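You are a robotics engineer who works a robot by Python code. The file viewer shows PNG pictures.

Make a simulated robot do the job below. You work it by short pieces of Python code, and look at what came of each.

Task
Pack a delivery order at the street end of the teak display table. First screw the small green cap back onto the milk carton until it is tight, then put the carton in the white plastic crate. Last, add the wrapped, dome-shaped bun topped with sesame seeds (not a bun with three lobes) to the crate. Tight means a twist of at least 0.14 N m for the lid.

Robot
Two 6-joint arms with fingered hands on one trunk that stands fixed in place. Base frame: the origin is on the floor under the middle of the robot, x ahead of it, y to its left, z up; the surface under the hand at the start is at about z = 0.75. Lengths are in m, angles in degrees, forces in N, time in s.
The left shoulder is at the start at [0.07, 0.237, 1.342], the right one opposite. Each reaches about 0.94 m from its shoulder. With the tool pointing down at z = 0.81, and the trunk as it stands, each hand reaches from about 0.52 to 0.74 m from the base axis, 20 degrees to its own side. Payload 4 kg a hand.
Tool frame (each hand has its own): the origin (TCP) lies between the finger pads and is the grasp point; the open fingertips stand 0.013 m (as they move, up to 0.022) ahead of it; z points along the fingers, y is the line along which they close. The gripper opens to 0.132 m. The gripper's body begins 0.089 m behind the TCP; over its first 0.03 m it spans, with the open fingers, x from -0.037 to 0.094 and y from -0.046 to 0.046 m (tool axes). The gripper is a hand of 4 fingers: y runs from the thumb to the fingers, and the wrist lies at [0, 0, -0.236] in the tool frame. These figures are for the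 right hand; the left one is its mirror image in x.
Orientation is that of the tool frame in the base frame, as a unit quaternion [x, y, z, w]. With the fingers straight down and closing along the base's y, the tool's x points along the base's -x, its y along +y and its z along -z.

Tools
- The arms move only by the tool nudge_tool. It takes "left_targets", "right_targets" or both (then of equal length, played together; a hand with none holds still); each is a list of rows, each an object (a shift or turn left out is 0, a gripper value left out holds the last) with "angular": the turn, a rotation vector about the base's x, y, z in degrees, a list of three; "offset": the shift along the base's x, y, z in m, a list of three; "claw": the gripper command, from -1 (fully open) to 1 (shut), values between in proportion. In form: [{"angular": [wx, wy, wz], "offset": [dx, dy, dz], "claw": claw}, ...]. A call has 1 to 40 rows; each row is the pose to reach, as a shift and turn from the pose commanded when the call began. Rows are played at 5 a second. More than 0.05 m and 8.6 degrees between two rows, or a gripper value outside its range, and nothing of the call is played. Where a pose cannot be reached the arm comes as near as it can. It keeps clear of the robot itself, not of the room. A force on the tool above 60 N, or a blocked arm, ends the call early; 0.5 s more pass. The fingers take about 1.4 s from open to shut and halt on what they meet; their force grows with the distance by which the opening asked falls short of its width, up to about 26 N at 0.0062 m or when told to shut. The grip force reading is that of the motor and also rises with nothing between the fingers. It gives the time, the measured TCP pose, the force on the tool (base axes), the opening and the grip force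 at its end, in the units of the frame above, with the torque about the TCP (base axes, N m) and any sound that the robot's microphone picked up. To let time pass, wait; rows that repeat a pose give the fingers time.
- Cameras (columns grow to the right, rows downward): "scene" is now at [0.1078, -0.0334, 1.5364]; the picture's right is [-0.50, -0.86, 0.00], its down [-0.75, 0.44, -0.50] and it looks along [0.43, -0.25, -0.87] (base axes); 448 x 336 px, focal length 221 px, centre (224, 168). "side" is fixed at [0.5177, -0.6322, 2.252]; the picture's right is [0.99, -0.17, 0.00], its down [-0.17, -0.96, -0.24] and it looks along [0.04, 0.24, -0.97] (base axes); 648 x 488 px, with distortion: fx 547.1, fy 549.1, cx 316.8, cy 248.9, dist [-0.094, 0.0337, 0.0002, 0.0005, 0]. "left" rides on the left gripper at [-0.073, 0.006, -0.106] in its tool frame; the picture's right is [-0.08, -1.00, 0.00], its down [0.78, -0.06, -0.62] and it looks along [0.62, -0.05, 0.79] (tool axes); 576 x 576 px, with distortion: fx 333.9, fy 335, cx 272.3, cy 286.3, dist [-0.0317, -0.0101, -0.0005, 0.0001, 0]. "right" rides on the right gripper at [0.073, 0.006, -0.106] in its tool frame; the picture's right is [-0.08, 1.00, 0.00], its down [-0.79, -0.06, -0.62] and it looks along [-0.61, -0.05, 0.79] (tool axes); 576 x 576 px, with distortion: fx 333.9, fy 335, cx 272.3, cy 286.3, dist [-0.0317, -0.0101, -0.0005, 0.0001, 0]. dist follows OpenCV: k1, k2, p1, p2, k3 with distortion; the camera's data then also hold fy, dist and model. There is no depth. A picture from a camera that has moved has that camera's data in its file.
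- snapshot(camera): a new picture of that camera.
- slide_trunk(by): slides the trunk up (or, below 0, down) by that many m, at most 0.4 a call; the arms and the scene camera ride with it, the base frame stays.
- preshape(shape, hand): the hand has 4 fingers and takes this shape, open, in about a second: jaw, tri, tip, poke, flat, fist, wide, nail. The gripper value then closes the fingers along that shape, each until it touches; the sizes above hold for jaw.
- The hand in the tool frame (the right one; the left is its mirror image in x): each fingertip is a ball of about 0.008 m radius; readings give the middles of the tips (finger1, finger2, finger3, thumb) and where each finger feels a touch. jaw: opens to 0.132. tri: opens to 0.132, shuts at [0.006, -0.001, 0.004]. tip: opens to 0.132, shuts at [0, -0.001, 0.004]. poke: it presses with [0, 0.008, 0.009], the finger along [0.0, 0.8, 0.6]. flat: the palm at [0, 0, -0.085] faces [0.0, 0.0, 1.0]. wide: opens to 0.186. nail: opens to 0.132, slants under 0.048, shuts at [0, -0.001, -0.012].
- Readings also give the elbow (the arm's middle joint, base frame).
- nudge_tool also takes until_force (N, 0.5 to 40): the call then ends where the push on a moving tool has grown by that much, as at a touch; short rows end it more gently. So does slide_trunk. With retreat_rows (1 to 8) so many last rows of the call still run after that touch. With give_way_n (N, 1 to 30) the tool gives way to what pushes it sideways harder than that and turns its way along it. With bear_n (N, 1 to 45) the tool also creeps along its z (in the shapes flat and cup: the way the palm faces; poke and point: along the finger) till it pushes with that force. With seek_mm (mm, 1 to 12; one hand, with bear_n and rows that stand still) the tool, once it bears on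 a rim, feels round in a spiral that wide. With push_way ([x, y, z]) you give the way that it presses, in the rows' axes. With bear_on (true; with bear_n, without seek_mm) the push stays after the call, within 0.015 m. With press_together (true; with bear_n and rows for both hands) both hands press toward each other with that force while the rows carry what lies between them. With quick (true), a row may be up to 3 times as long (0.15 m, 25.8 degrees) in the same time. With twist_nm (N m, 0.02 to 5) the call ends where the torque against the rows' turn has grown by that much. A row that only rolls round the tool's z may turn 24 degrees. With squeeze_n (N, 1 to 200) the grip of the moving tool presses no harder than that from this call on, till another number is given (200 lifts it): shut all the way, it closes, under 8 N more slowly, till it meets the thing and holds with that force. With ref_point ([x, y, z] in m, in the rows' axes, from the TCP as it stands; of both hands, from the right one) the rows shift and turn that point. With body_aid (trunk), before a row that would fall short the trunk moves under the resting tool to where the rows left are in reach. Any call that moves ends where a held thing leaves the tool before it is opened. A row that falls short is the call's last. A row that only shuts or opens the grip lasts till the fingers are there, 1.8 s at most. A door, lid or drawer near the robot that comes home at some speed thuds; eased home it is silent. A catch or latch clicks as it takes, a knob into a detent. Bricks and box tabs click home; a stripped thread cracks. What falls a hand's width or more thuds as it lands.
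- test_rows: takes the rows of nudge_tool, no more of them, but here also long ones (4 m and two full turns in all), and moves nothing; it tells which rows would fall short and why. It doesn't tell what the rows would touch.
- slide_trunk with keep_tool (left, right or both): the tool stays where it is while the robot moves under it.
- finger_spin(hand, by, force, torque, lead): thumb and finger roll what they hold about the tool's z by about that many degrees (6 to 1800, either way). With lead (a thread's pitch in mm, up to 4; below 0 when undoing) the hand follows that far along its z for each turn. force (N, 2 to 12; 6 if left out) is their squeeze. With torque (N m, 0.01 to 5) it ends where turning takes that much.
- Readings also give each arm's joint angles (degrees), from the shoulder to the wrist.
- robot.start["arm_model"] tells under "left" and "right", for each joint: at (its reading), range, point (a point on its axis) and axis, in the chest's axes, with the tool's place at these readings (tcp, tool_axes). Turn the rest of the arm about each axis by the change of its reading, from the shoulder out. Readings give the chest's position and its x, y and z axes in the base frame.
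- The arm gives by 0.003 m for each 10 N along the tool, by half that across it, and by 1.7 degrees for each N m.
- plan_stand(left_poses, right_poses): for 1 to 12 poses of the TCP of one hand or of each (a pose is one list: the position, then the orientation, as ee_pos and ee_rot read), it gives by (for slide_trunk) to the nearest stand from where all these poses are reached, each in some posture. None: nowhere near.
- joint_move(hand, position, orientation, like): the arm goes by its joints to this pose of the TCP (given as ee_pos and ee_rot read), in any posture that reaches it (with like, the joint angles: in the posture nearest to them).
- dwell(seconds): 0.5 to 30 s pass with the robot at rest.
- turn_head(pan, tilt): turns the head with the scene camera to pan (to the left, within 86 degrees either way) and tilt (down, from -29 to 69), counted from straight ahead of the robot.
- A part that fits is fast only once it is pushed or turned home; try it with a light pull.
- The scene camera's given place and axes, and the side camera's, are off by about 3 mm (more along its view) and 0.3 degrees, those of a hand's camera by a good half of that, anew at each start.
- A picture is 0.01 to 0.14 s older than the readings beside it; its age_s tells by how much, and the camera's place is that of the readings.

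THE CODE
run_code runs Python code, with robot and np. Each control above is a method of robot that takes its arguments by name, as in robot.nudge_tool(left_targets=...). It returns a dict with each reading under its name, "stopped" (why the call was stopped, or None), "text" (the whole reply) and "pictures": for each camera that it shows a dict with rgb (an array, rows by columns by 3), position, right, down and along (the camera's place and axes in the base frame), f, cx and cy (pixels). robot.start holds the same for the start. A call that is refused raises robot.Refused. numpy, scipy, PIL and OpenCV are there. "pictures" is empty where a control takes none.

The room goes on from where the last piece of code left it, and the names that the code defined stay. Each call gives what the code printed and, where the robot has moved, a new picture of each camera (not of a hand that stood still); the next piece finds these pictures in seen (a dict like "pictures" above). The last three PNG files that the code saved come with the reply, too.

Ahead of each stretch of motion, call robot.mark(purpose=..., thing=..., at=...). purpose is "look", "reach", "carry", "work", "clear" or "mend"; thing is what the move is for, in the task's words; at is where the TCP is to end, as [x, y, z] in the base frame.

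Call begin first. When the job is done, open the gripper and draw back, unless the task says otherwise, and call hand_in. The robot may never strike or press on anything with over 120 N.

Request:
begin()

```text
The code runs in /workdir/runs/start0.
clock: 0.0
left_ee_pos: [0.6982, 0.2364, 0.9525]
left_ee_rot: [-0.001, 1.0, 0.0, 0.001]
left_force: [0.5, 0.1, 0.3]
left_torque: [0.01, -0.04, -0.01]
left_finger_gap: 0.132
left_grip_force: 0.2
left_shape: jaw
left_fingertips: [[-0.0234, 0.0747, 0.0053], [-0.0001, 0.074, 0.0054], [0.0225, 0.0737, 0.0054], [0.0001, -0.0756, 0.0042]]
left_joint angles: [48.9, 0.0, 0.0, 56.2, 0.0, -105.1, 90.0]
left_elbow: [0.3598, 0.2374, 1.1295]
right_ee_pos: [0.4516, -0.5014, 1.195]
right_ee_rot: [0.0, 1.0, -0.001, 0.0]
right_force: [0.3, -0.6, -0.1]
right_torque: [-0.03, 0.0, 0.02]
right_finger_gap: 0.132
right_grip_force: 0.1
right_shape: jaw
right_fingertips: [[0.0227, 0.0742, 0.0052], [-0.0005, 0.0735, 0.0051], [-0.0231, 0.0739, 0.0057], [0.0001, -0.0749, 0.0037]]
right_joint angles: [-6.4, 116.3, 0.0, 105.5, -66.1, 77.0, 104.2]
right_elbow: [0.1176, -0.5593, 1.4969]
trunk travel left (down, up): [-0.825, 0.115]
chest position: [-0.0002, -0.0003, 1.342]
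chest axes: [[1.0, 0.0003, -0.0003], [-0.0003, 1.0, 0.0001], [0.0003, -0.0001, 1.0]]
head pan, tilt: [-30.2, 60.3]
at 0 s; pictures: scene, right, left, side
```

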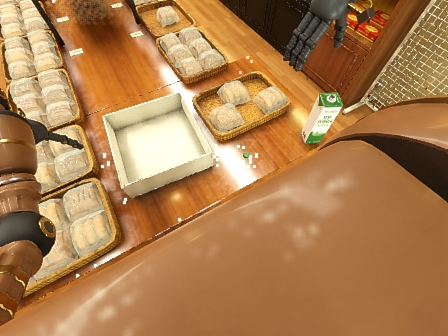

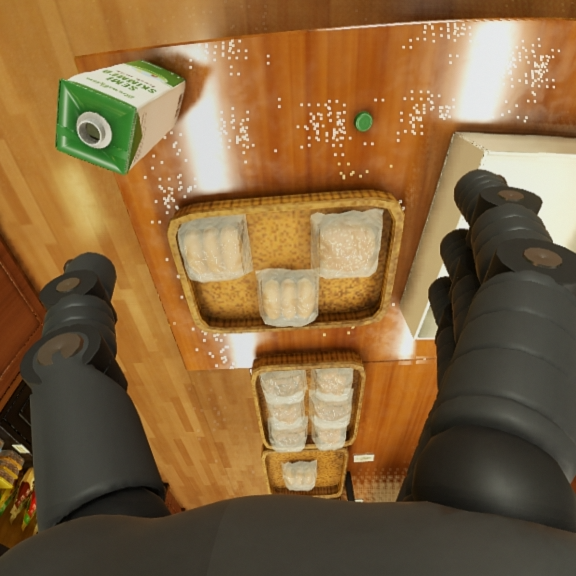

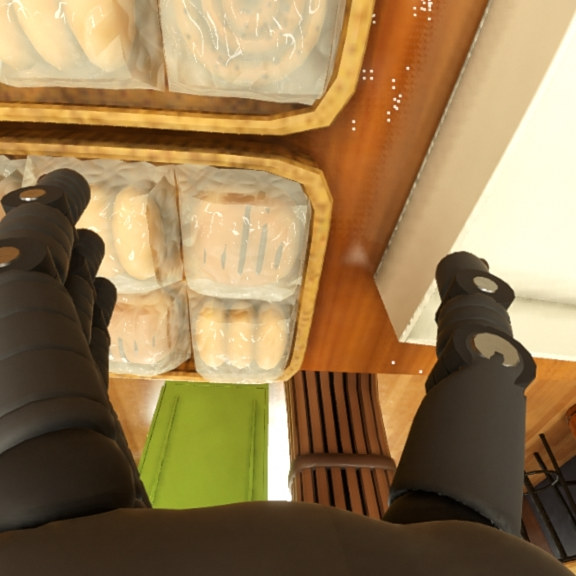

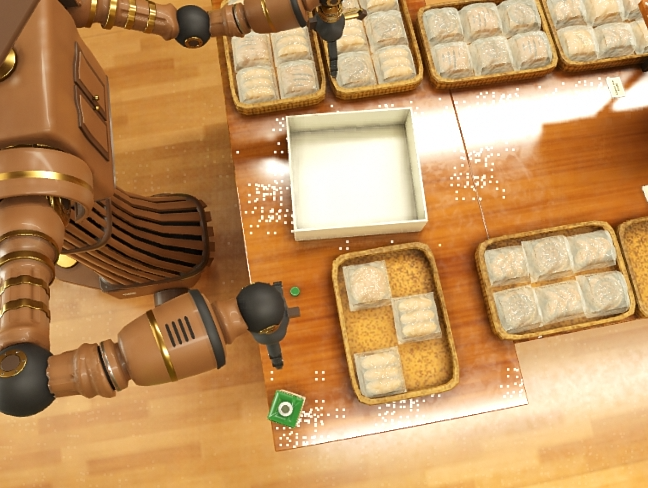

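```python
import numpy as np, cv2, json
from PIL import Image
s=robot.start
print(s.keys())
for k,v in s['pictures'].items():
    print(k,{a:(b if a!='rgb' else b.shape) for a,b in v.items()})
print(json.dumps(s['arm_model'],default=str))
def crop(p,box,scale,name):
    im=Image.fromarray(p['rgb']).crop(box)
    im=im.resize((int(im.width*scale),int(im.height*scale)),Image.LANCZOS); im.save(name)
P0=s['pictures']
crop(P0['right'],(30,20,430,350),3,'a.png')
crop(P0['side'],(230,220,480,460),4,'b.png')
crop(P0['scene'],(170,50,370,200),5,'c.png')
```

```text
dict_keys(['stopped', 'text', 'clock', 'left_ee_pos', 'left_ee_rot', 'left_force', 'left_torque', 'left_finger_gap', 'left_grip_force', 'left_shape', 'left_fingertips', 'left_joint angles', 'left_elbow', 'right_ee_pos', 'right_ee_rot', 'right_force', 'right_torque', 'right_finger_gap', 'right_grip_force', 'right_shape', 'right_fingertips', 'right_joint angles', 'right_elbow', 'trunk travel left (down, up)', 'chest position', 'chest axes', 'head pan, tilt', 'pictures', 'arm_model'])
scene {'position': array([ 0.1078, -0.0334,  1.5364]), 'right': array([-5.033e-01, -8.641e-01,  1.000e-04]), 'down': array([-0.7507,  0.4372, -0.4953]), 'along': array([ 0.4279, -0.2494, -0.8687]), 'f': 220.8, 'cx': 224.0, 'cy': 168.0, 'age_s': 0.045, 'rgb': (336, 448, 3)}
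right {'position': array([ 0.3782, -0.4993,  1.3032]), 'right': array([7.550e-02, 9.972e-01, 1.000e-04]), 'down': array([ 0.784 , -0.0594,  0.618 ]), 'along': array([ 0.6162, -0.0465, -0.7862]), 'f': 333.9, 'cx': 272.3, 'cy': 286.3, 'fy': 335.0, 'dist': array([-0.0317, -0.0101, -0.0005,  0.0001,  0.    ]), 'model': 'radial', 'age_s': 0.039, 'rgb': (576, 576, 3)}
left {'position': array([0.7718, 0.2439, 1.0586]), 'right': array([ 7.76e-02, -9.97e-01,  9.00e-04]), 'down': array([-0.7851, -0.0606,  0.6163]), 'along': array([-0.6144, -0.0485, -0.7876]), 'f': 333.9, 'cx': 272.3, 'cy': 286.3, 'fy': 335.0, 'dist': array([-0.0317, -0.0101, -0.0005,  0.0001,  0.    ]), 'model': 'radial', 'age_s': 0.017, 'rgb': (576, 576, 3)}
side {'position': array([ 0.5177, -0.6322,  2.252 ]), 'right': array([ 0.9851, -0.1722,  0.    ]), 'down': array([-0.1671, -0.9563, -0.2399]), 'along': array([ 0.0413,  0.2363, -0.9708]), 'f': 547.1, 'cx': 316.8, 'cy': 248.9, 'fy': 549.1, 'dist': array([-0.094 ,  0.0337,  0.0002,  0.0005,  0.    ]), 'model': 'radial', 'age_s': 0.073, 'rgb': (488, 648, 3)}
{"left": {"at": [48.94, 0.02, 0.0, 56.21, 0.04, -105.15, 90.03], "range": [[-66.0, 170.0], [-23.0, 147.0], [0.0, 0.0], [2.0, 144.0], [-164.0, 164.0], [-115.0, 115.0], [-172.0, 172.0]], "point": [[0.0696, 0.1639, 0.0003], [0.0696, 0.2368, 0.0003], [0.1507, 0.2368, -0.0703], [0.3604, 0.2369, -0.2115], [0.4741, 0.237, -0.213], [0.6983, 0.237, -0.1522], [0.6983, 0.237, -0.2072]], "axis": [[0.0, -1.0, 0.0001], [0.6565, 0.0, 0.7543], [0.0, 0.0, 0.0], [0.0003, -1.0, -0.0002], [-0.9652, -0.0002, -0.2617], [0.0001, -1.0, 0.0004], [-0.0004, 0.0004, 1.0]], "slides": [false, false, false, false, false, false, false], "tcp": [0.6984, 0.2369, -0.3886], "tool_axes": [[-1.0, -0.0008, -0.0004], [-0.0008, 1.0, -0.0004], [0.0004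, -0.0004, -1.0]]}, "right": {"at": [-6.37, 116.33, 0.0, 105.55, -66.07, 76.98, 104.24], "range": [[-66.0, 170.0], [-23.0, 147.0], [0.0, 0.0], [2.0, 144.0], [-164.0, 164.0], [-115.0, 115.0], [-172.0, 172.0]], "point": [[0.0696, -0.1637, 0.0003], [0.0696, -0.2366, 0.0003], [0.0748, -0.333, 0.0477], [0.1182, -0.5578, 0.1548], [0.2313, -0.5586, 0.1426], [0.4506, -0.5028, 0.0904], [0.4506, -0.5028, 0.0354]], "axis": [[0.0, -1.0, 0.0001], [-0.9939, 0.0, 0.1106], [0.0, 0.0, 0.0], [0.0992, 0.4436, 0.8907], [0.9444, 0.2402, -0.2247], [-0.2465, 0.9692, 0.0001], [0.0006, 0.0003, -1.0]], "slides": [false, false, false, false, false, false, false], "tcp": [0.4508, -0.5027, -0.1459], "tool_axes": [[-1.0, -0.0005, -0.0006], [-0.0005, 1.0, 0.0003], [0.0006, 0.0003, -1.0]]}}
at 0 s; pictures: a.png, b.png, c.png
```

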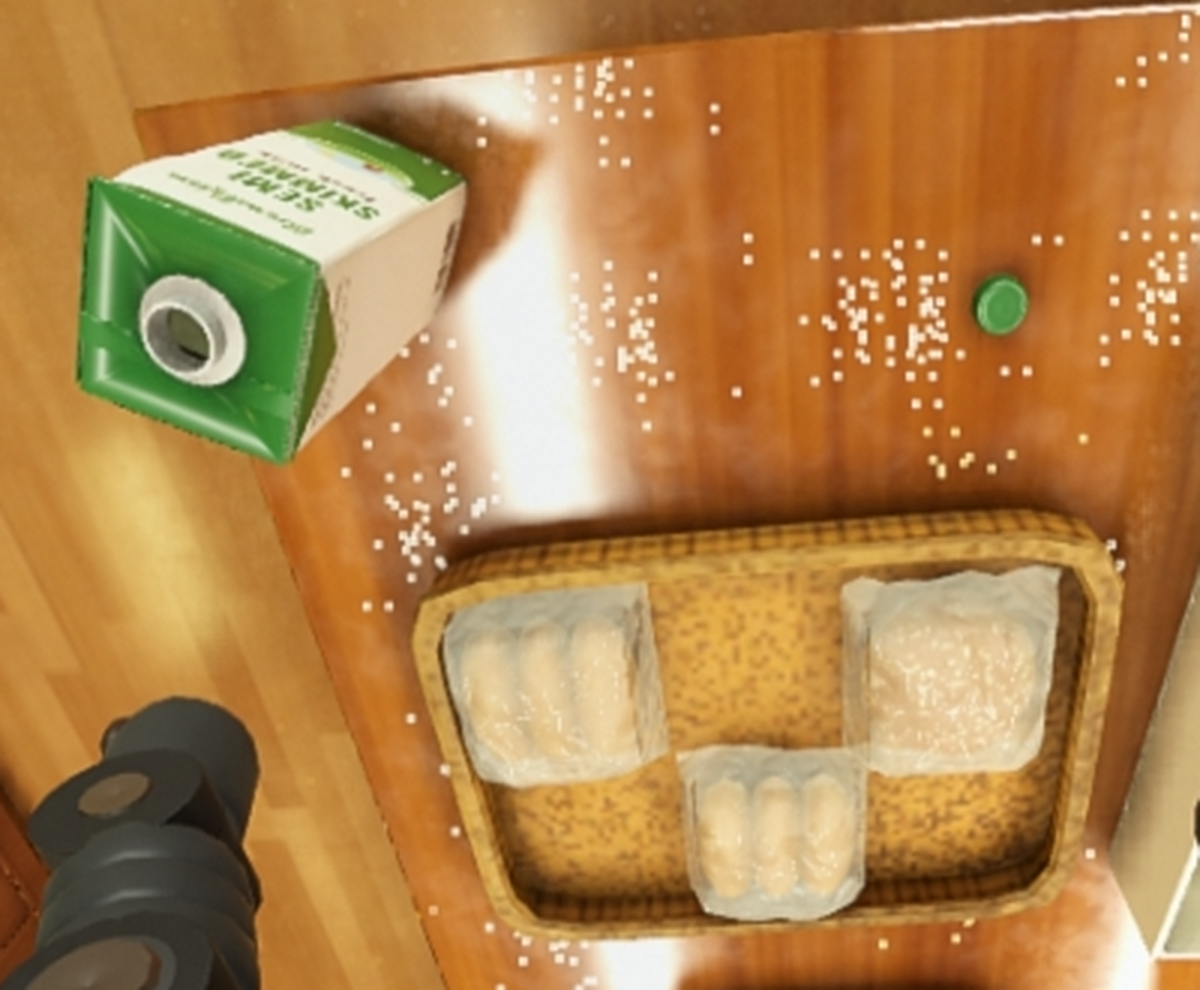

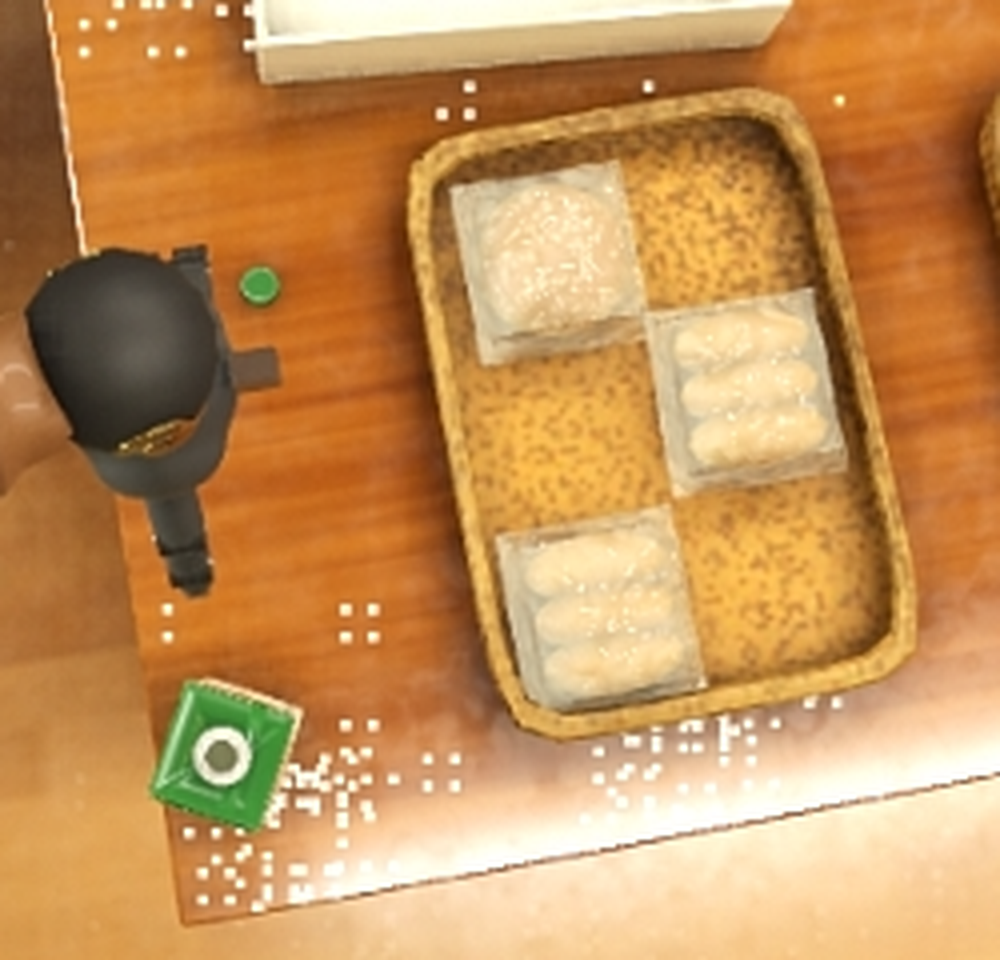

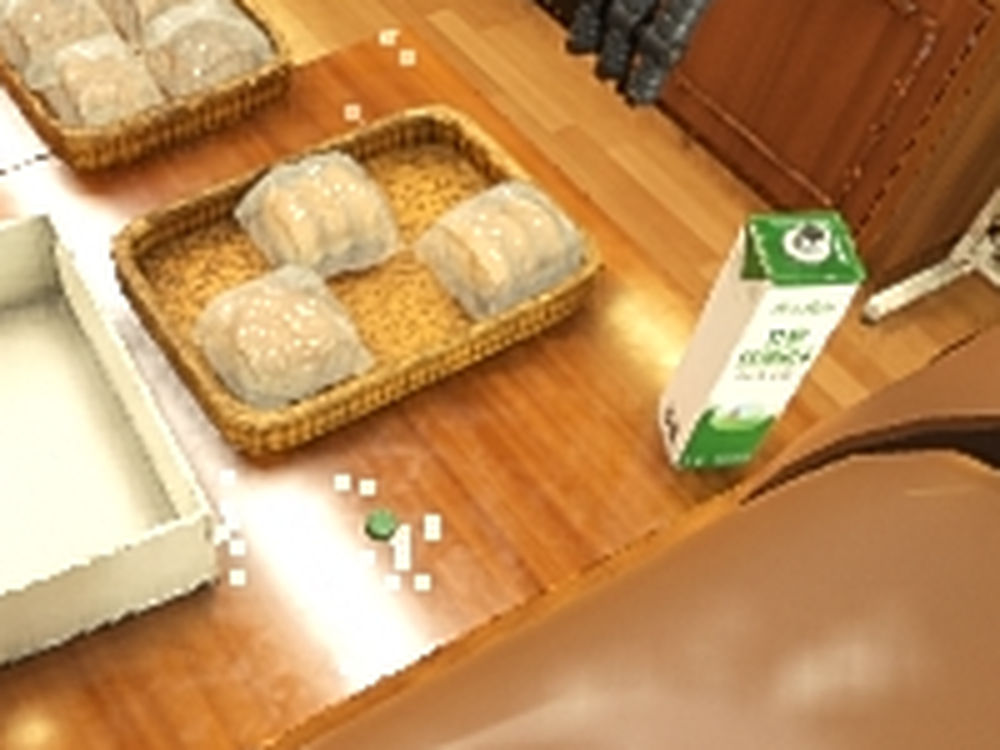

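```python
from scipy.spatial.transform import Rotation as Rot
def Kd(p):
    K=np.array([[p['f'],0,p['cx']],[0,p.get('fy',p['f']),p['cy']],[0,0,1.]])
    return K,np.array(p.get('dist',np.zeros(5)),float)
def axes(p):
    M=np.array([p['right'],p['down'],p['along']],float)
    U,_,Vt=np.linalg.svd(M); return U@Vt
def ray(p,uv):
    K,d=Kd(p)
    x=cv2.undistortPoints(np.array([[uv]],float),K,d)[0,0]
    v=axes(p).T@np.array([x[0],x[1],1.]); return np.array(p['position'],float),v/np.linalg.norm(v)
def proj(p,X):
    K,d=Kd(p); X=np.atleast_2d(X)
    c=(axes(p)@(X-np.array(p['position'])).T).T
    uv,_=cv2.projectPoints(c.astype(float),np.zeros(3),np.zeros(3),K,d); return uv[:,0]
def onz(p,uv,z):
    o,v=ray(p,uv); return o+v*(z-o[2])/v[2]
def tri(obs):
    A=np.zeros((3,3));b=np.zeros(3)
    for p,uv in obs:
        o,v=ray(p,uv);M=np.eye(3)-np.outer(v,v);A+=M;b+=M@o
    X=np.linalg.solve(A,b)
    return X,[np.round(proj(p,X)[0]-uv,1) for p,uv in obs]
np.set_printoptions(precision=4,suppress=True)
def cv_(box,scale,xy): return (box[0]+(xy[0])/scale-0.5, box[1]+(xy[1])/scale-0.5)
R_=lambda x,y: cv_((30,20),3,(x,y)); S_=lambda x,y: cv_((230,220),4,(x,y)); C_=lambda x,y: cv_((170,50),5,(x,y))
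r,sd,sc=P0['right'],P0['side'],P0['scene']
print('cap',tri([(r,R_(1001,303)),(sd,S_(259,286)),(sc,C_(381,523))]))
print('spout',tri([(r,R_(180,330)),(sd,S_(221,757)),(sc,C_(812,236))]))
print('c1',tri([(r,R_(90,178)),(sd,S_(150,793)),(sc,C_(866,280))]))
print('c2',tri([(r,R_(319,263)),(sd,S_(193,680)),(sc,C_(770,283))]))
print('c3',tri([(r,R_(288,463)),(sd,S_(296,716)),(sc,C_(748,214))]))
print('c4',tri([(r,R_(79,385)),(sd,S_(258,830)),(sc,C_(838,211))]))
print('table corner',tri([(r,R_(135,109)),(sd,S_(184,924))]))
print('carton bottom',tri([(r,R_(467,184)),(sc,C_(680,468))]),tri([(r,R_(335,122)),(sc,C_(748,465))]))
print('bun',tri([(r,R_(955,680)),(sd,S_(553,250)),(sc,C_(280,335))]))
crop(r,(45,55,165,185),8,'a.png')
crop(r,(335,95,395,150),14,'b.png')
crop(sd,(260,80,450,260),5,'c.png')
```

```text
cap (array([ 0.5011, -0.372 ,  0.757 ]), [array([-0.8,  0.6]), array([ 0.4, -1.2]), array([0.7, 0.3])])
spout (array([ 0.4387, -0.6724,  0.9797]), [array([-0.7,  0.9]), array([ 0.6, -0.8]), array([0.6, 0.4])])
c1 (array([ 0.3953, -0.6868,  0.9693]), [array([ 0.2, -1.5]), array([ 0.7, -0.2]), array([ 0.4, -0.1])])
c2 (array([ 0.4275, -0.6285,  0.9662]), [array([0.1, 2. ]), array([ 0. , -0.4]), array([0.4, 0.3])])
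c3 (array([ 0.4841, -0.6572,  0.9715]), [array([-1.3,  0.5]), array([ 0.7, -1. ]), array([0.5, 0.4])])
c4 (array([ 0.4526, -0.7156,  0.9726]), [array([-0.5,  0.5]), array([ 0.7, -0.8]), array([0.6, 0.3])])
table corner (array([ 0.3818, -0.7833,  0.7392]), [array([-0.7, -1.1]), array([ 0.5, -0.2])])
carton bottom (array([ 0.4268, -0.6304,  0.7487]), [array([-1.3, -1.8]), array([-0.6, -0.2])]) (array([ 0.3977, -0.6858,  0.748 ]), [array([-0.4, -0.5]), array([-0.2, -0. ])])
bun (array([ 0.7012, -0.3887,  0.7888]), [array([-0.6,  0.3]), array([ 0.1, -0.8]), array([0.3, 0.2])])
at 0 s; pictures: a.png, b.png, c.png
```

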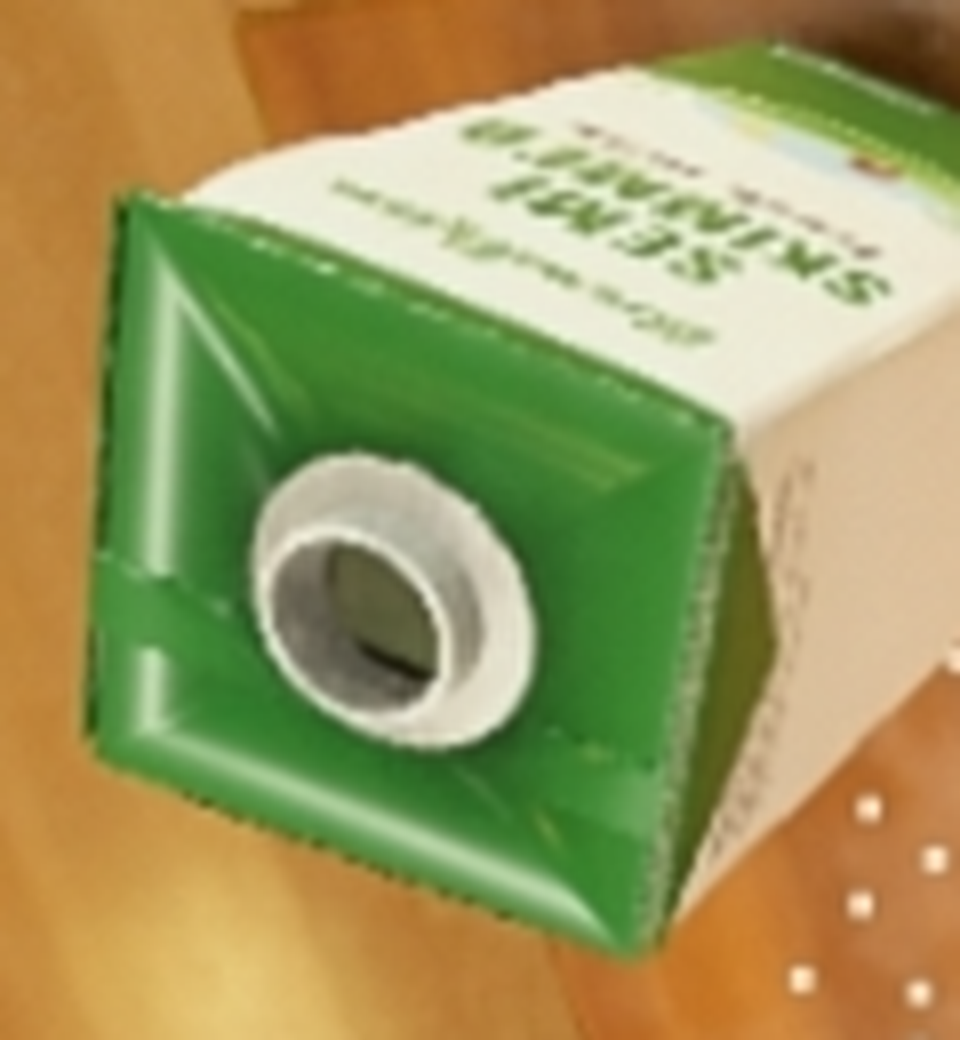

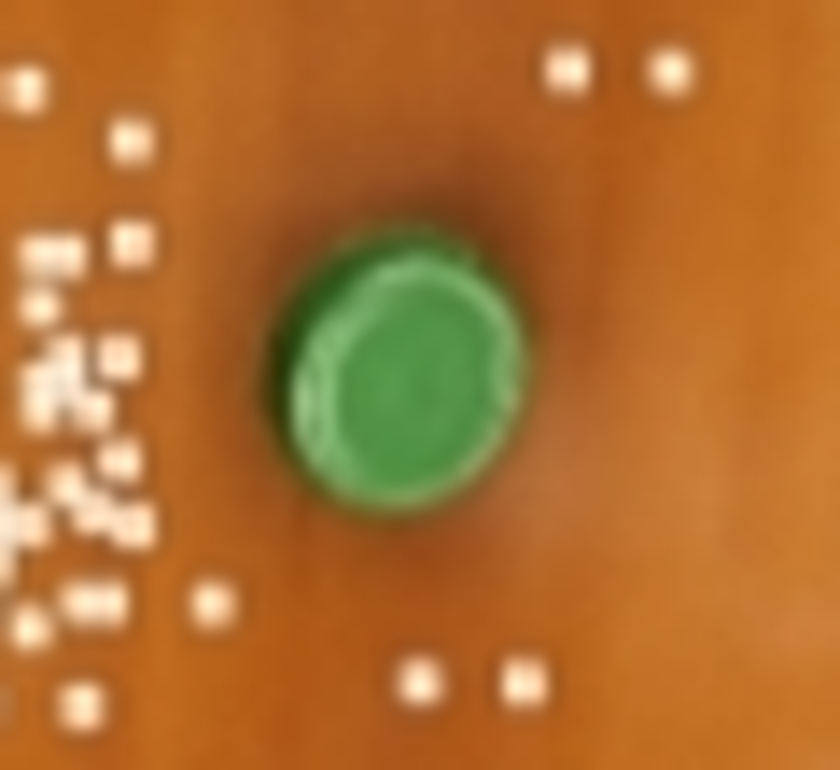

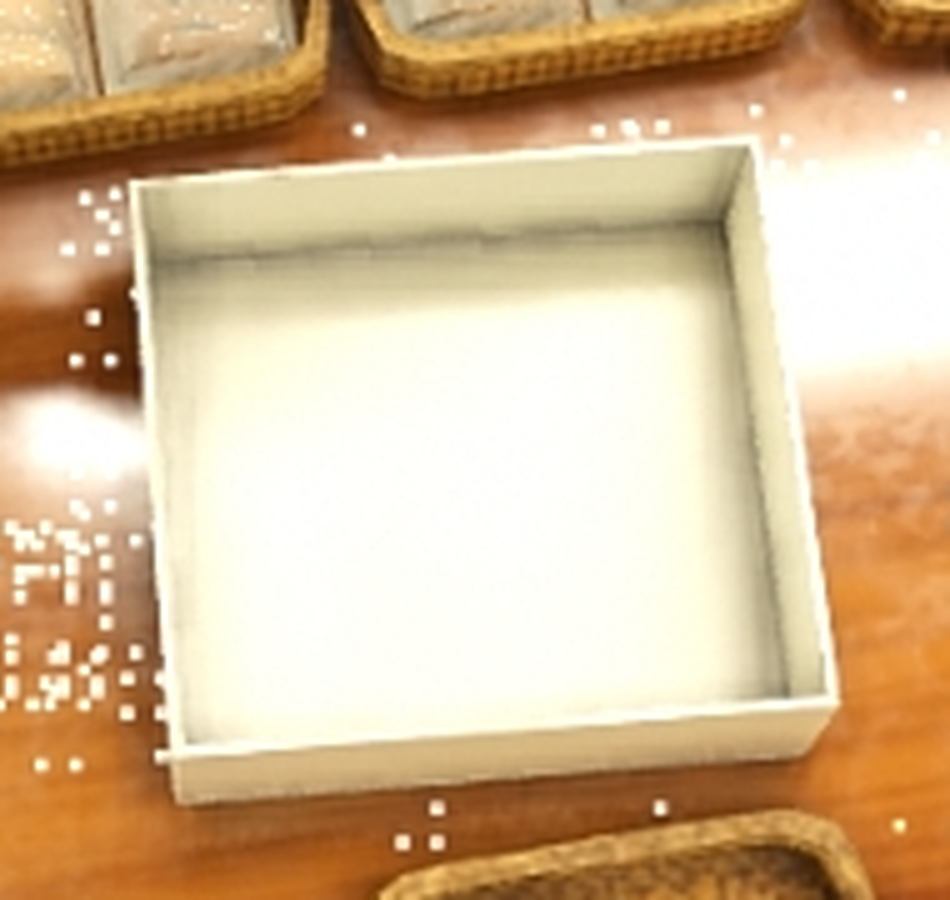

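```python
S2=lambda x,y: cv_((260,80),5,(x,y))
crop(sc,(90,80,240,230),6,'a.png')
crop(r,(380,110,576,380),4,'b.png')
crop(P0['left'],(350,0,576,400),2.5,'c.png')
for nm,uv in dict(FL=(132,183),BL=(758,138),BR=(838,704),FR=(170,757)).items():
    print(nm,[onz(sd,S2(*uv),z) for z in (0.83,0.85)])
print(onz(sd,S2(176,803),0.748),onz(sd,S2(806,755),0.748))
AM=s['arm_model']
CH=np.array([0,0,1.342])
def fk(hand,q,ch=None,full=False):
    m=AM[hand]; ch=CH if ch is None else ch
    R=np.eye(3);t=np.zeros(3);pts=[]
    for i in range(7):
        p=np.array(m['point'][i]);a=np.array(m['axis'][i])
        pts.append(R@p+t+ch)
        if np.linalg.norm(a)<.5: continue
        Ri=Rot.from_rotvec(a/np.linalg.norm(a)*np.radians(q[i]-m['at'][i])).as_matrix()
        t=R@(p-Ri@p)+t;R=R@Ri
    T=np.array(m['tool_axes']).T
    U,_,Vt=np.linalg.svd(T);T=U@Vt
    out=(R@np.array(m['tcp'])+t+ch,R@T)
    return out+(pts,) if full else out
from scipy.optimize import least_squares
def ik(hand,p,R,q0,ch=None):
    rg=np.array(AM[hand]['range']);idx=[0,1,3,4,5,6]
    def f(x):
        q=np.zeros(7);q[idx]=x;pp,RR=fk(hand,q,ch)
        return np.r_[(pp-p),0.2*Rot.from_matrix(RR@R.T).as_rotvec()]
    x0=np.clip(np.array(q0,float)[idx],rg[idx,0]+.01,rg[idx,1]-.01)
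    o=least_squares(f,x0,bounds=(rg[idx,0],rg[idx,1]),x_scale=50)
    q=np.zeros(7);q[idx]=o.x
    return q,np.linalg.norm(o.fun)
for h in ('left','right'):
    print(fk(h,s[h+'_joint angles']),s[h+'_ee_pos'])
```

```text
FL [array([0.5582, 0.1139, 0.83  ]), array([0.5576, 0.1034, 0.85  ])]
BL [array([0.9187, 0.081 , 0.83  ]), array([0.913, 0.071, 0.85 ])]
BR [array([ 0.8878, -0.259 ,  0.83  ]), array([ 0.8826, -0.2643,  0.85  ])]
FR [array([ 0.5248, -0.2261,  0.83  ]), array([ 0.5247, -0.2318,  0.85  ])]
[ 0.5242 -0.23    0.748 ] [ 0.8842 -0.264   0.748 ]
(array([0.6983, 0.2368, 0.9529]), array([[-1.    , -0.0002,  0.0004],
       [-0.0002,  1.    ,  0.    ],
       [-0.0004,  0.    , -1.    ]])) [0.6982, 0.2364, 0.9525]
(array([ 0.4508, -0.5031,  1.1959]), array([[-1.    , -0.0005,  0.0003],
       [-0.0005,  1.    ,  0.0002],
       [-0.0003,  0.0002, -1.    ]])) [0.4516, -0.5014, 1.195]
at 0 s; pictures: a.png, b.png, c.png
```

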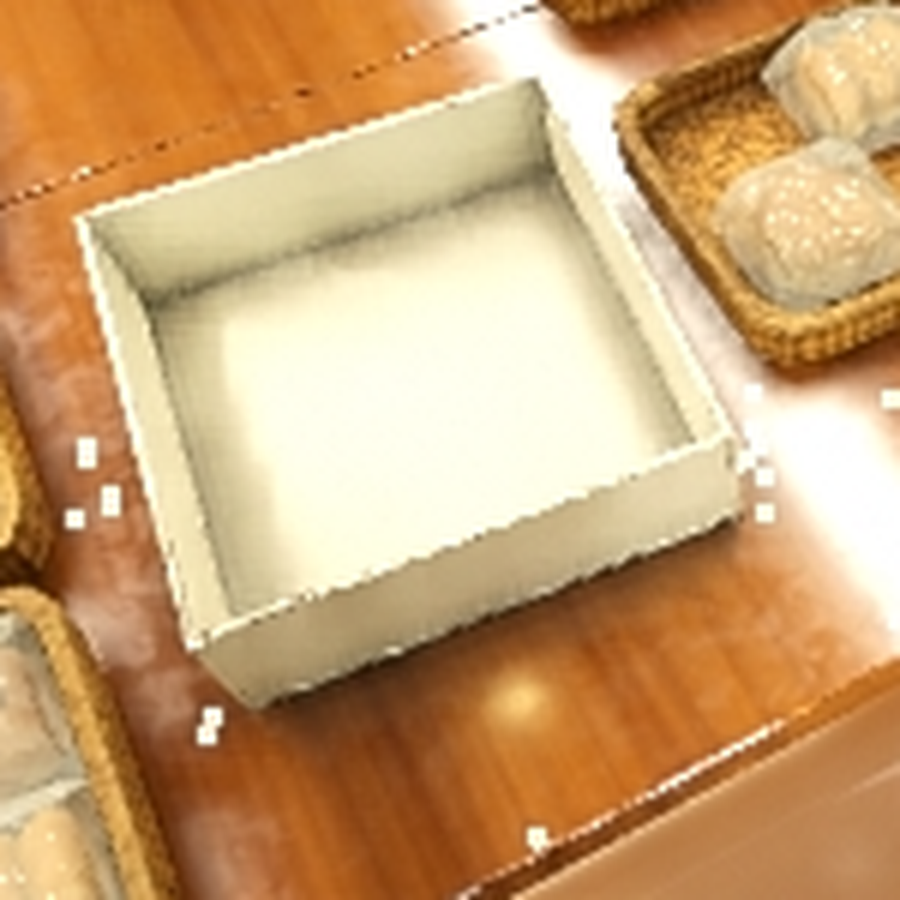

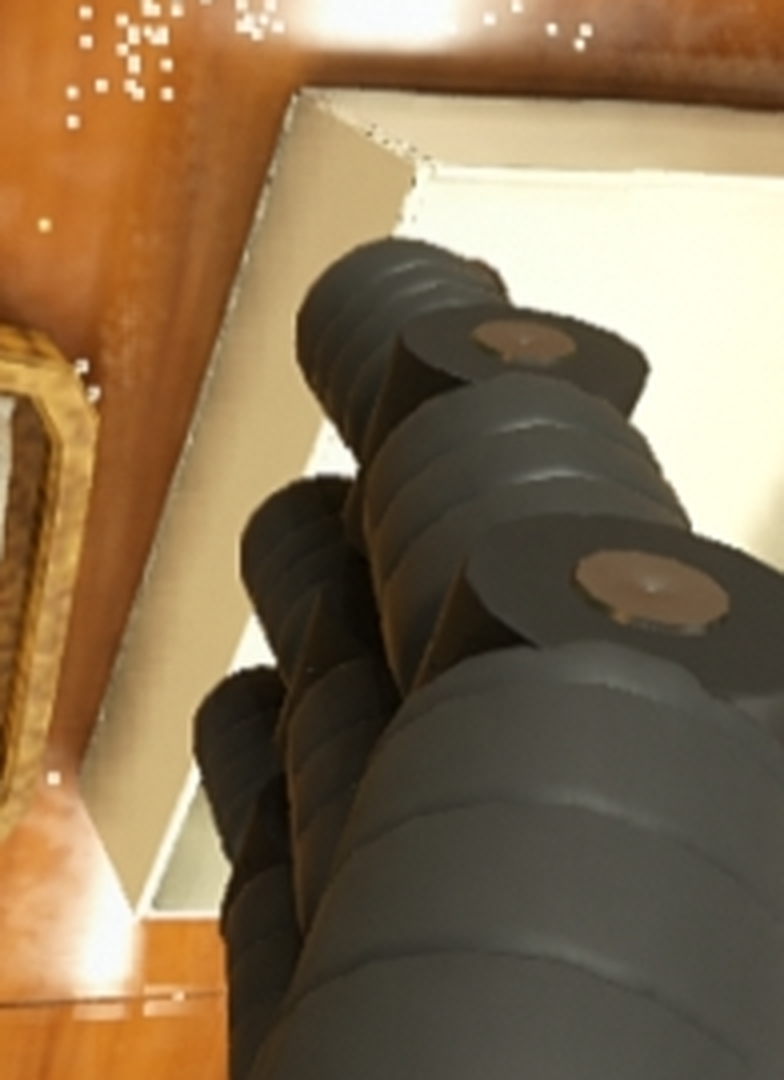

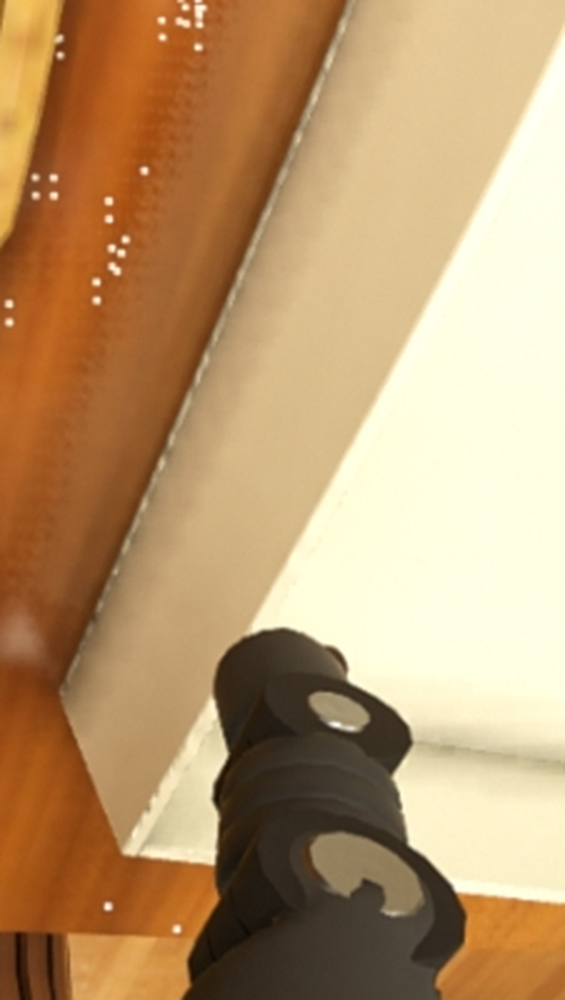

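```python
C2=lambda x,y: cv_((90,80),6,(x,y)); R2=lambda x,y: cv_((380,110),4,(x,y)); L2=lambda x,y: cv_((350,0),2.5,(x,y))
l=P0['left']
print('FL',tri([(sd,S2(132,183)),(sc,C2(192,648)),(l,L2(124,853))]))
print('FR',tri([(sd,S2(170,757)),(sc,C2(735,437)),(r,R2(418,164))]))
print('BR',tri([(sd,S2(838,704)),(sc,C2(537,76)),(r,R2(138,917))]))
print('BL',tri([(sd,S2(758,138)),(sc,C2(75,220))]))
print('FRb',tri([(sd,S2(176,803)),(sc,C2(740,518)),(r,R2(300,90))]))
print('edge',onz(sd,(231,150),0.748),onz(sd,(245,245),0.748),onz(r,(430,23),0.748))
def Rside(yaw,pitch):
    # left hand: z along yaw (deg), pitched down; camera (-x) up
    z=np.array([np.cos(np.radians(yaw))*np.cos(np.radians(pitch)),np.sin(np.radians(yaw))*np.cos(np.radians(pitch)),-np.sin(np.radians(pitch))])
    y=np.array([-np.sin(np.radians(yaw)),np.cos(np.radians(yaw)),0.])
    x=np.cross(y,z); return np.c_[x,y,z]
def Rdown(yaw):
    return Rot.from_euler('z',yaw,degrees=True).as_matrix()@np.diag([-1,1,-1.])
print(Rside(0,0),Rside(0,90))
def sols(hand,p,R,ch=None,n=25,seed=0):
    rg=np.array(AM[hand]['range']);rs=np.random.RandomState(seed);out=[]
    for i in range(n):
        q,e=ik(hand,np.array(p),R,rs.uniform(rg[:,0],rg[:,1]),ch)
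        if e<1e-3 and not any(np.abs(q-o).max()<3 for o in out): out.append(q)
    return out
for yaw in (-30,-45,-60,-75):
  for pitch in (0,20,35):
    print(yaw,pitch,[ (np.round(q).astype(int).tolist(),np.round(fk('left',q,None,True)[2][3],2).tolist()) for q in sols('left',[0.45,-0.2,0.9],Rside(yaw,pitch),n=10)])
```

```text
FL (array([0.5561, 0.1084, 0.8481]), [array([-0.8, -1.2]), array([ 0.6, -0.1]), array([ 1.9, -2.2])])
FR (array([ 0.5263, -0.2281,  0.8482]), [array([ 0.4, -1.2]), array([0.6, 0. ]), array([-0.9, -0.4])])
BR (array([ 0.8855, -0.2575,  0.8472]), [array([ 0.3, -2.3]), array([ 0.7, -0.3]), array([-1.3, -1.3])])
BL (array([0.9166, 0.0785, 0.8435]), [array([ 0.3, -1.4]), array([1.1, 0.2])])
FRb (array([ 0.526 , -0.2265,  0.7508]), [array([ 0.4, -1.5]), array([ 0.6, -0.1]), array([-1.3, -0.7])])
edge [0.3818 0.076  0.748 ] [ 0.3826 -0.2198  0.748 ] [ 0.3844 -0.2882  0.748 ]
[[-0. -0.  1.]
 [ 0.  1.  0.]
 [-1.  0. -0.]] [[-1. -0.  0.]
 [ 0.  1.  0.]
 [-0.  0. -1.]]
-30 0 []
-30 20 []
-30 35 []
-45 0 []
-45 20 []
-45 35 []
-60 0 []
-60 20 []
-60 35 []
-75 0 []
-75 20 []
-75 35 []
at 0 s; pictures: none, as the robot has not moved
```

```python
for dz in (0,-0.1):
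  ch=CH+[0,0,dz]
  for y in (-0.08,-0.13):
    print('dz',dz,'y',y,'RIGHT',[ [np.round(q).astype(int).tolist() for q in sols('right',[0.455,y,z],Rdown(0),ch,n=6)] for z in (0.94,1.03)])
    for yaw in (-45,-60,-75,-90):
      for pitch in (0,25):
        ss=sols('left',[0.455,y,0.9],Rside(yaw,pitch),ch,n=6)
        print('   ',yaw,pitch,[ (np.round(q).astype(int).tolist(),np.round(fk('left',q,ch,True)[2][3],2).tolist()) for q in ss])
```

```text
dz 0 y -0.08 RIGHT [[], []]
    -45 0 []
    -45 25 []
    -60 0 [([-15, -17, 0, 93, -100, 62, 166], [0.01, 0.13, 1.0]), ([-15, -17, 0, 93, 80, -62, -14], [0.01, 0.13, 1.0])]
    -60 25 []
    -75 0 [([-6, -12, 0, 86, 80, -74, -11], [0.06, 0.16, 0.99])]
    -75 25 [([-7, -20, 0, 102, -136, 82, -172], [0.06, 0.11, 1.01]), ([-7, -20, 0, 102, 44, -82, 8], [0.06, 0.11, 1.0])]
    -90 0 [([4, -10, 0, 75, 81, -88, -10], [0.13, 0.18, 0.99])]
    -90 25 [([2, -16, 0, 93, 49, -93, 4], [0.11, 0.14, 1.0])]
dz 0 y -0.13 RIGHT [[], []]
    -45 0 []
    -45 25 []
    -60 0 []
    -60 25 []
    -75 0 [([-6, -19, 0, 83, 75, -73, -13], [0.07, 0.12, 1.0])]
    -75 25 []
    -90 0 [([5, -15, 0, 73, 75, -85, -12], [0.13, 0.14, 1.0])]
    -90 25 [([2, -23, 0, 90, 42, -91, 2], [0.11, 0.1, 1.01])]
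dz -0.1 y -0.08 RIGHT [[], []]
    -45 0 []
    -45 25 []
    -60 0 []
    -60 25 []
    -75 0 [([-8, -17, 0, 104, 72, -79, 5], [0.05, 0.13, 0.9])]
    -75 25 []
    -90 0 [([2, -13, 0, 94, 77, -91, 6], [0.11, 0.16, 0.89])]
    -90 25 [([4, -21, 0, 107, -134, 104, -164], [0.12, 0.11, 0.91]), ([4, -21, 0, 107, 46, -104, 16], [0.12, 0.11, 0.91])]
dz -0.1 y -0.13 RIGHT [[], []]
    -45 0 []
    -45 25 []
    -60 0 []
    -60 25 []
    -75 0 []
    -75 25 []
    -90 0 [([2, -20, 0, 92, 70, -91, 4], [0.11, 0.11, 0.91])]
    -90 25 []
at 0 s; pictures: none, as the robot has not moved
```

```python
def best(hand,p,R,q0,ch):
    q,e=ik(hand,np.array(p),R,q0,ch); return (np.round(q).astype(int).tolist() if e<1e-3 else round(e,3))
for dz in (0,0.06,0.11):
  ch=CH+[0,0,dz]
  for y in (-0.12,-0.15,-0.18,-0.21):
    print('dz',dz,'y',y,'RIGHT',[best('right',[0.46,y,z],Rdown(0),[10,0,0,100,0,-100,-90],ch) for z in (0.94,0.98,1.03)],[best('right',[0.46,y,z],Rdown(0),[10,0,0,100,0,-100,90],ch) for z in (0.98,)])
    for yaw in (-75,-90):
        print('     L',yaw,[best('left',[0.46,y,0.9],Rside(yaw,pitch),[0,-15,0,80,70,-80,0],ch) for pitch in (0,15,30)])
for p in ([0.44,-0.672,0.94],[0.44,-0.672,1.04],[0.45,-0.5,0.96],[0.501,-0.372,0.757],[0.70,-0.389,0.78]):
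    print(p,[np.round(q).astype(int).tolist() for q in sols('right',p,Rdown(0),n=20)])
```

```text
dz 0 y -0.12 RIGHT [np.float64(0.027), np.float64(0.05), np.float64(0.079)] [np.float64(0.284)]
     L -75 [[-5, -17, 0, 83, 76, -73, -12], [-7, -22, 0, 94, 54, -76, 1], np.float64(0.023)]
     L -90 [[5, -14, 0, 72, 76, -86, -12], [3, -18, 0, 84, 57, -88, -2], np.float64(0.004)]
dz 0 y -0.15 RIGHT [np.float64(0.021), np.float64(0.043), np.float64(0.071)] [np.float64(0.273)]
     L -75 [[-5, -21, 0, 81, 73, -72, -14], np.float64(0.013), np.float64(0.04)]
     L -90 [[6, -17, 0, 70, 74, -84, -13], [4, -21, 0, 82, 54, -86, -3], np.float64(0.021)]
dz 0 y -0.18 RIGHT [np.float64(0.027), np.float64(0.042), np.float64(0.067)] [np.float64(0.263)]
     L -75 [np.float64(0.007), np.float64(0.031), np.float64(0.058)]
     L -90 [[7, -20, 0, 67, 71, -82, -14], np.float64(0.009), np.float64(0.039)]
dz 0 y -0.21 RIGHT [np.float64(0.034), np.float64(0.048), np.float64(0.067)] [np.float64(0.255)]
     L -75 [np.float64(0.024), np.float64(0.049), np.float64(0.075)]
     L -90 [[8, -23, 0, 64, 69, -80, -16], np.float64(0.027), np.float64(0.056)]
dz 0.06 y -0.12 RIGHT [np.float64(0.003), np.float64(0.016), np.float64(0.045)] [np.float64(0.29)]
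     L -75 [[-1, -14, 0, 68, 82, -71, -23], [-5, -18, 0, 82, 60, -70, -8], np.float64(0.006)]
     L -90 [[10, -12, 0, 56, 80, -83, -23], [5, -15, 0, 72, 61, -82, -10], [4, -20, 0, 82, 40, -86, -2]]
dz 0.06 y -0.15 RIGHT [[6, -18, 0, 109, -20, -114, -96], np.float64(0.012), np.float64(0.037)] [np.float64(0.281)]
     L -75 [[0, -18, 0, 66, 80, -69, -25], [-4, -22, 0, 80, 57, -69, -9], np.float64(0.023)]
     L -90 [[11, -15, 0, 53, 78, -81, -25], [6, -18, 0, 70, 58, -81, -11], np.float64(0.004)]
dz 0.06 y -0.18 RIGHT [np.float64(0.001), np.float64(0.019), np.float64(0.037)] [np.float64(0.273)]
     L -75 [[1, -20, 0, 63, 78, -67, -26], np.float64(0.011), np.float64(0.039)]
     L -90 [[13, -17, 0, 50, 77, -79, -26], [7, -21, 0, 67, 56, -78, -12], np.float64(0.021)]
dz 0.06 y -0.21 RIGHT [np.float64(0.005), np.float64(0.025), np.float64(0.045)] [np.float64(0.267)]
     L -75 [[2, -23, 0, 59, 77, -65, -29], np.float64(0.027), np.float64(0.055)]
     L -90 [[14, -20, 0, 45, 76, -76, -28], np.float64(0.006), np.float64(0.037)]
dz 0.11 y -0.12 RIGHT [[4, -21, 0, 101, -22, -104, -94], np.float64(0.001), np.float64(0.016)] [np.float64(0.298)]
     L -75 [[5, -13, 0, 52, 88, -70, -34], [-1, -16, 0, 70, 65, -66, -16], [-4, -21, 0, 81, 41, -68, -2]]
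     L -90 [[18, -11, 0, 35, 84, -81, -37], [9, -13, 0, 59, 64, -78, -19], [6, -18, 0, 72, 43, -79, -7]]
dz 0.11 y -0.15 RIGHT [[4, -16, 0, 103, -17, -106, -94], [5, -18, 0, 108, -19, -112, -96], np.float64(0.012)] [np.float64(0.291)]
     L -75 [[6, -15, 0, 49, 87, -68, -36], [-1, -19, 0, 68, 63, -64, -17], np.float64(0.007)]
     L -90 [[21, -13, 0, 29, 84, -79, -39], [10, -16, 0, 56, 62, -76, -20], [6, -21, 0, 69, 40, -77, -8]]
dz 0.11 y -0.18 RIGHT [[4, -11, 0, 104, -11, -107, -93], [6, -12, 0, 109, -13, -114, -94], np.float64(0.019)] [np.float64(0.285)]
     L -75 [[8, -18, 0, 45, 87, -66, -39], [0, -22, 0, 65, 61, -62, -18], np.float64(0.023)]
     L -90 [[25, -15, 0, 20, 85, -76, -44], [12, -19, 0, 53, 61, -73, -21], np.float64(0.004)]
dz 0.11 y -0.21 RIGHT [[4, -5, 0, 104, -5, -108, -91], [6, -6, 0, 109, -6, -115, -92], np.float64(0.025)] [np.float64(0.281)]
     L -75 [[10, -20, 0, 40, 87, -63, -42], np.float64(0.008), np.float64(0.038)]
     L -90 [np.float64(0.004), [13, -21, 0, 48, 60, -70, -22], np.float64(0.019)]
[0.44, -0.672, 0.94] [[6, 65, 0, 74, -115, 89, 76], [6, 65, 0, 74, 65, -89, -104], [-54, 115, 0, 74, -49, 44, 70]]
[0.44, -0.672, 1.04] [[5, 77, 0, 80, -104, 93, 81], [-26, 103, 0, 80, -73, 67, 80], [5, 77, 0, 80, 76, -93, -99], [-25, 103, 0, 80, 107, -67, -100]]
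[0.45, -0.5, 0.96] [[3, 57, 0, 103, -121, 100, 101], [3, 58, 0, 103, 59, -100, -79], [-45, 123, 0, 103, -71, 39, 107]]
[0.501, -0.372, 0.757] [[10, 18, 0, 82, -162, 92, 87], [10, 18, 0, 82, 18, -92, -93]]
[0.7, -0.389, 0.78] []
at 0 s; pictures: none, as the robot has not moved
```

```python
def pose(p,R): return [float(a) for a in p]+[float(a) for a in Rot.from_matrix(R).as_quat()]
def ps(L=None,R=None):
    kw={}
    if L: kw['left_poses']=L
    if R: kw['right_poses']=R
    try:
        o=robot.plan_stand(**kw); return o['text']
    except robot.Refused as e: return 'REF '+str(e)
o=robot.plan_stand(left_poses=[pose([0.48,-0.13,0.9],Rside(-90,0))]);print(o)
for y in (-0.05,-0.1,-0.14,-0.18,-0.22):
    print(y,'R',ps(R=[pose([0.48,y,z],Rdown(0)) for z in (0.95,1.0)]))
    for yaw in (-60,-75,-90,-105):
        print('    L',yaw,[ps(L=[pose([0.48,y,0.9],Rside(yaw,p))]) for p in (0,15)])
```

```text
{'stopped': None, 'text': 'by: -0.7', 'by': -0.7, 'pictures': {}}
-0.05 R by: None
    L -60 ['by: -0.8', 'by: -0.8']
    L -75 ['by: 0.0', 'by: -0.6']
    L -90 ['by: -0.1', 'by: 0.0']
    L -105 ['by: -0.2', 'by: -0.3']
-0.1 R by: None
    L -60 ['by: None', 'by: -0.8']
    L -75 ['by: -0.8', 'by: -0.7']
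    L -90 ['by: -0.7', 'by: -0.6']
    L -105 ['by: -0.6', 'by: -0.6']
-0.14 R by: None
    L -60 ['by: None', 'by: None']
    L -75 ['by: None', 'by: -0.8']
    L -90 ['by: -0.8', 'by: -0.7']
    L -105 ['by: -0.7', 'by: -0.7']
-0.18 R by: None
    L -60 ['by: None', 'by: None']
    L -75 ['by: None', 'by: None']
    L -90 ['by: None', 'by: -0.8']
    L -105 ['by: -0.8', 'by: -0.7']
-0.22 R by: None
    L -60 ['by: None', 'by: None']
    L -75 ['by: None', 'by: None']
    L -90 ['by: None', 'by: None']
    L -105 ['by: None', 'by: None']
at 0 s; pictures: scene, side
```

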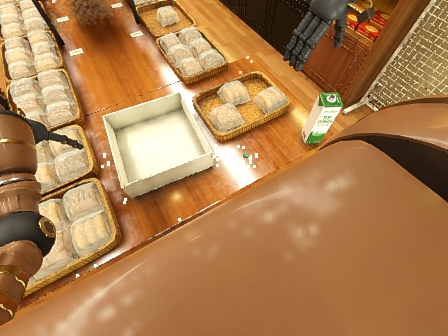

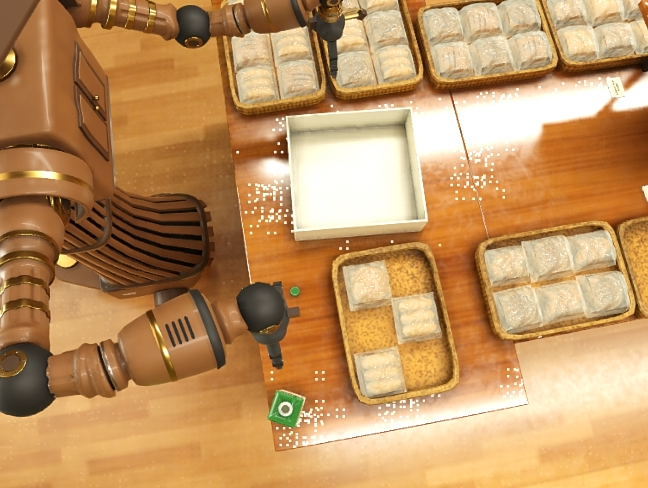

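```python
q0=np.array(s['right_joint angles'])
for dz in (0,0.05,0.11,-0.1):
    ch=CH+[0,0,dz]
    print('dz',dz)
    for nm,p in dict(cap=[0.501,-0.372,0.76],capup=[0.501,-0.372,0.86],capup2=[0.501,-0.38,0.95],mid=[0.48,-0.52,1.0],neckup=[0.44,-0.672,1.03],neck=[0.44,-0.672,0.98],grasp=[0.44,-0.672,0.935],carry=[0.58,-0.4,1.06],over=[0.63,-0.13,1.06],place=[0.63,-0.13,0.94],bun=[0.70,-0.389,0.78],bunup=[0.7,-0.3,0.9],bunplace=[0.76,-0.15,0.78]).items():
        print('   ',nm,best('right',p,Rdown(0),[10,30,0,80,30,-90,-90],ch))
def jpath(qa,qb,n=11,ch=None):
    for t in np.linspace(0,1,n):
        q=qa+(qb-qa)*t;p,R,pts=fk('right',q,ch,True)
        print(round(t,2),p,'z',R[:,2].round(2),'wrist',pts[5].round(2),'elbow',pts[3].round(2))
qb,_=ik('right',np.array([0.501,-0.372,0.88]),Rdown(0),[10,30,0,80,30,-90,-90]);print(qb)
jpath(q0,qb)
```

```text
dz 0
    cap [10, 18, 0, 82, 18, -92, -92]
    capup [11, 23, 0, 96, 23, -107, -88]
    capup2 0.009
    mid [14, 55, 0, 97, 57, -108, -84]
    neckup [5, 76, 0, 80, 75, -93, -100]
    neck [5, 70, 0, 77, 69, -91, -102]
    grasp [6, 65, 0, 74, 64, -89, -104]
    carry 0.043
    over 0.047
    place [36, -13, 0, 75, -11, -112, -86]
    bun 0.016
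    bunup [49, 6, 0, 47, 4, -96, -94]
    bunplace 0.046
dz 0.05
    cap [11, 16, 0, 73, 16, -84, -95]
    capup [10, 20, 0, 90, 20, -100, -90]
    capup2 [13, 26, 0, 100, 27, -112, -85]
    mid [11, 51, 0, 94, 52, -103, -87]
    neckup [5, 70, 0, 77, 69, -91, -102]
    neck [6, 64, 0, 74, 63, -89, -105]
    grasp [7, 58, 0, 69, 58, -86, -108]
    carry 0.025
    over 0.023
    place [34, -12, 0, 70, -10, -105, -86]
    bun 0.033
    bunup [50, 6, 0, 37, 4, -87, -94]
    bunplace 0.064
dz 0.11
    cap [14, 14, 0, 58, 14, -73, -98]
    capup [10, 18, 0, 80, 17, -91, -93]
    capup2 [11, 23, 0, 93, 23, -104, -89]
    mid [9, 46, 0, 89, 46, -98, -91]
    neckup [6, 63, 0, 73, 62, -88, -105]
    neck [8, 57, 0, 67, 56, -85, -109]
    grasp [11, 52, 0, 60, 51, -82, -113]
    carry [29, 23, 0, 85, 22, -115, -92]
    over [37, -13, 0, 76, -11, -113, -87]
    place [33, -11, 0, 62, -9, -95, -85]
    bun 0.059
    bunup 0.004
    bunplace 0.089
dz -0.1
    cap [11, 23, 0, 96, 23, -107, -88]
    capup 0.014
    capup2 0.033
    mid 0.005
    neckup [15, 81, 0, 81, 79, -103, -99]
    neck [7, 81, 0, 81, 80, -96, -99]
    grasp [5, 77, 0, 80, 76, -93, -100]
    carry 0.07
    over 0.087
    place 0.038
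    bun [53, 13, 0, 35, 8, -88, -101]
    bunup [52, 6, 0, 58, 4, -110, -94]
    bunplace 0.019
[  12.1822   23.4679    0.       98.2838   24.4424 -109.7687  -86.506 ]
0.0 [ 0.4508 -0.5031  1.1959] z [ 0.  0. -1.] wrist [ 0.45 -0.5   1.43] elbow [ 0.12 -0.56  1.5 ]
0.1 [ 0.5209 -0.4429  1.1929] z [ 0.32  0.35 -0.88] wrist [ 0.44 -0.52  1.4 ] elbow [ 0.11 -0.58  1.44]
0.2 [ 0.5871 -0.4139  1.2292] z [ 0.62  0.53 -0.58] wrist [ 0.44 -0.54  1.37] elbow [ 0.1  -0.59  1.39]
0.3 [ 0.6391 -0.4302  1.2759] z [ 0.84  0.49 -0.22] wrist [ 0.44 -0.55  1.33] elbow [ 0.1  -0.59  1.33]
0.4 [ 0.6705 -0.4859  1.3009] z [0.97 0.25 0.05] wrist [ 0.44 -0.55  1.29] elbow [ 0.1  -0.59  1.28]
0.5 [ 0.6801 -0.5573  1.2811] z [ 0.99 -0.09  0.12] wrist [ 0.45 -0.54  1.25] elbow [ 0.11 -0.57  1.22]
0.6 [ 0.6705 -0.6124  1.2119] z [ 0.92 -0.4  -0.01] wrist [ 0.45 -0.52  1.22] elbow [ 0.12 -0.55  1.17]
0.7 [ 0.6453 -0.624   1.1087] z [ 0.77 -0.56 -0.31] wrist [ 0.46 -0.49  1.18] elbow [ 0.13 -0.52  1.12]
0.8 [ 0.6075 -0.5798  1.0002] z [ 0.56 -0.51 -0.65] wrist [ 0.48 -0.46  1.15] elbow [ 0.14 -0.48  1.08]
0.9 [ 0.5587 -0.4877  0.917 ] z [ 0.3  -0.29 -0.91] wrist [ 0.49 -0.42  1.13] elbow [ 0.15 -0.43  1.05]
1.0 [ 0.501 -0.372  0.88 ] z [ 0.  0. -1.] wrist [ 0.5  -0.37  1.12] elbow [ 0.17 -0.38  1.03]
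at 0 s; pictures: none, as the robot has not moved
```

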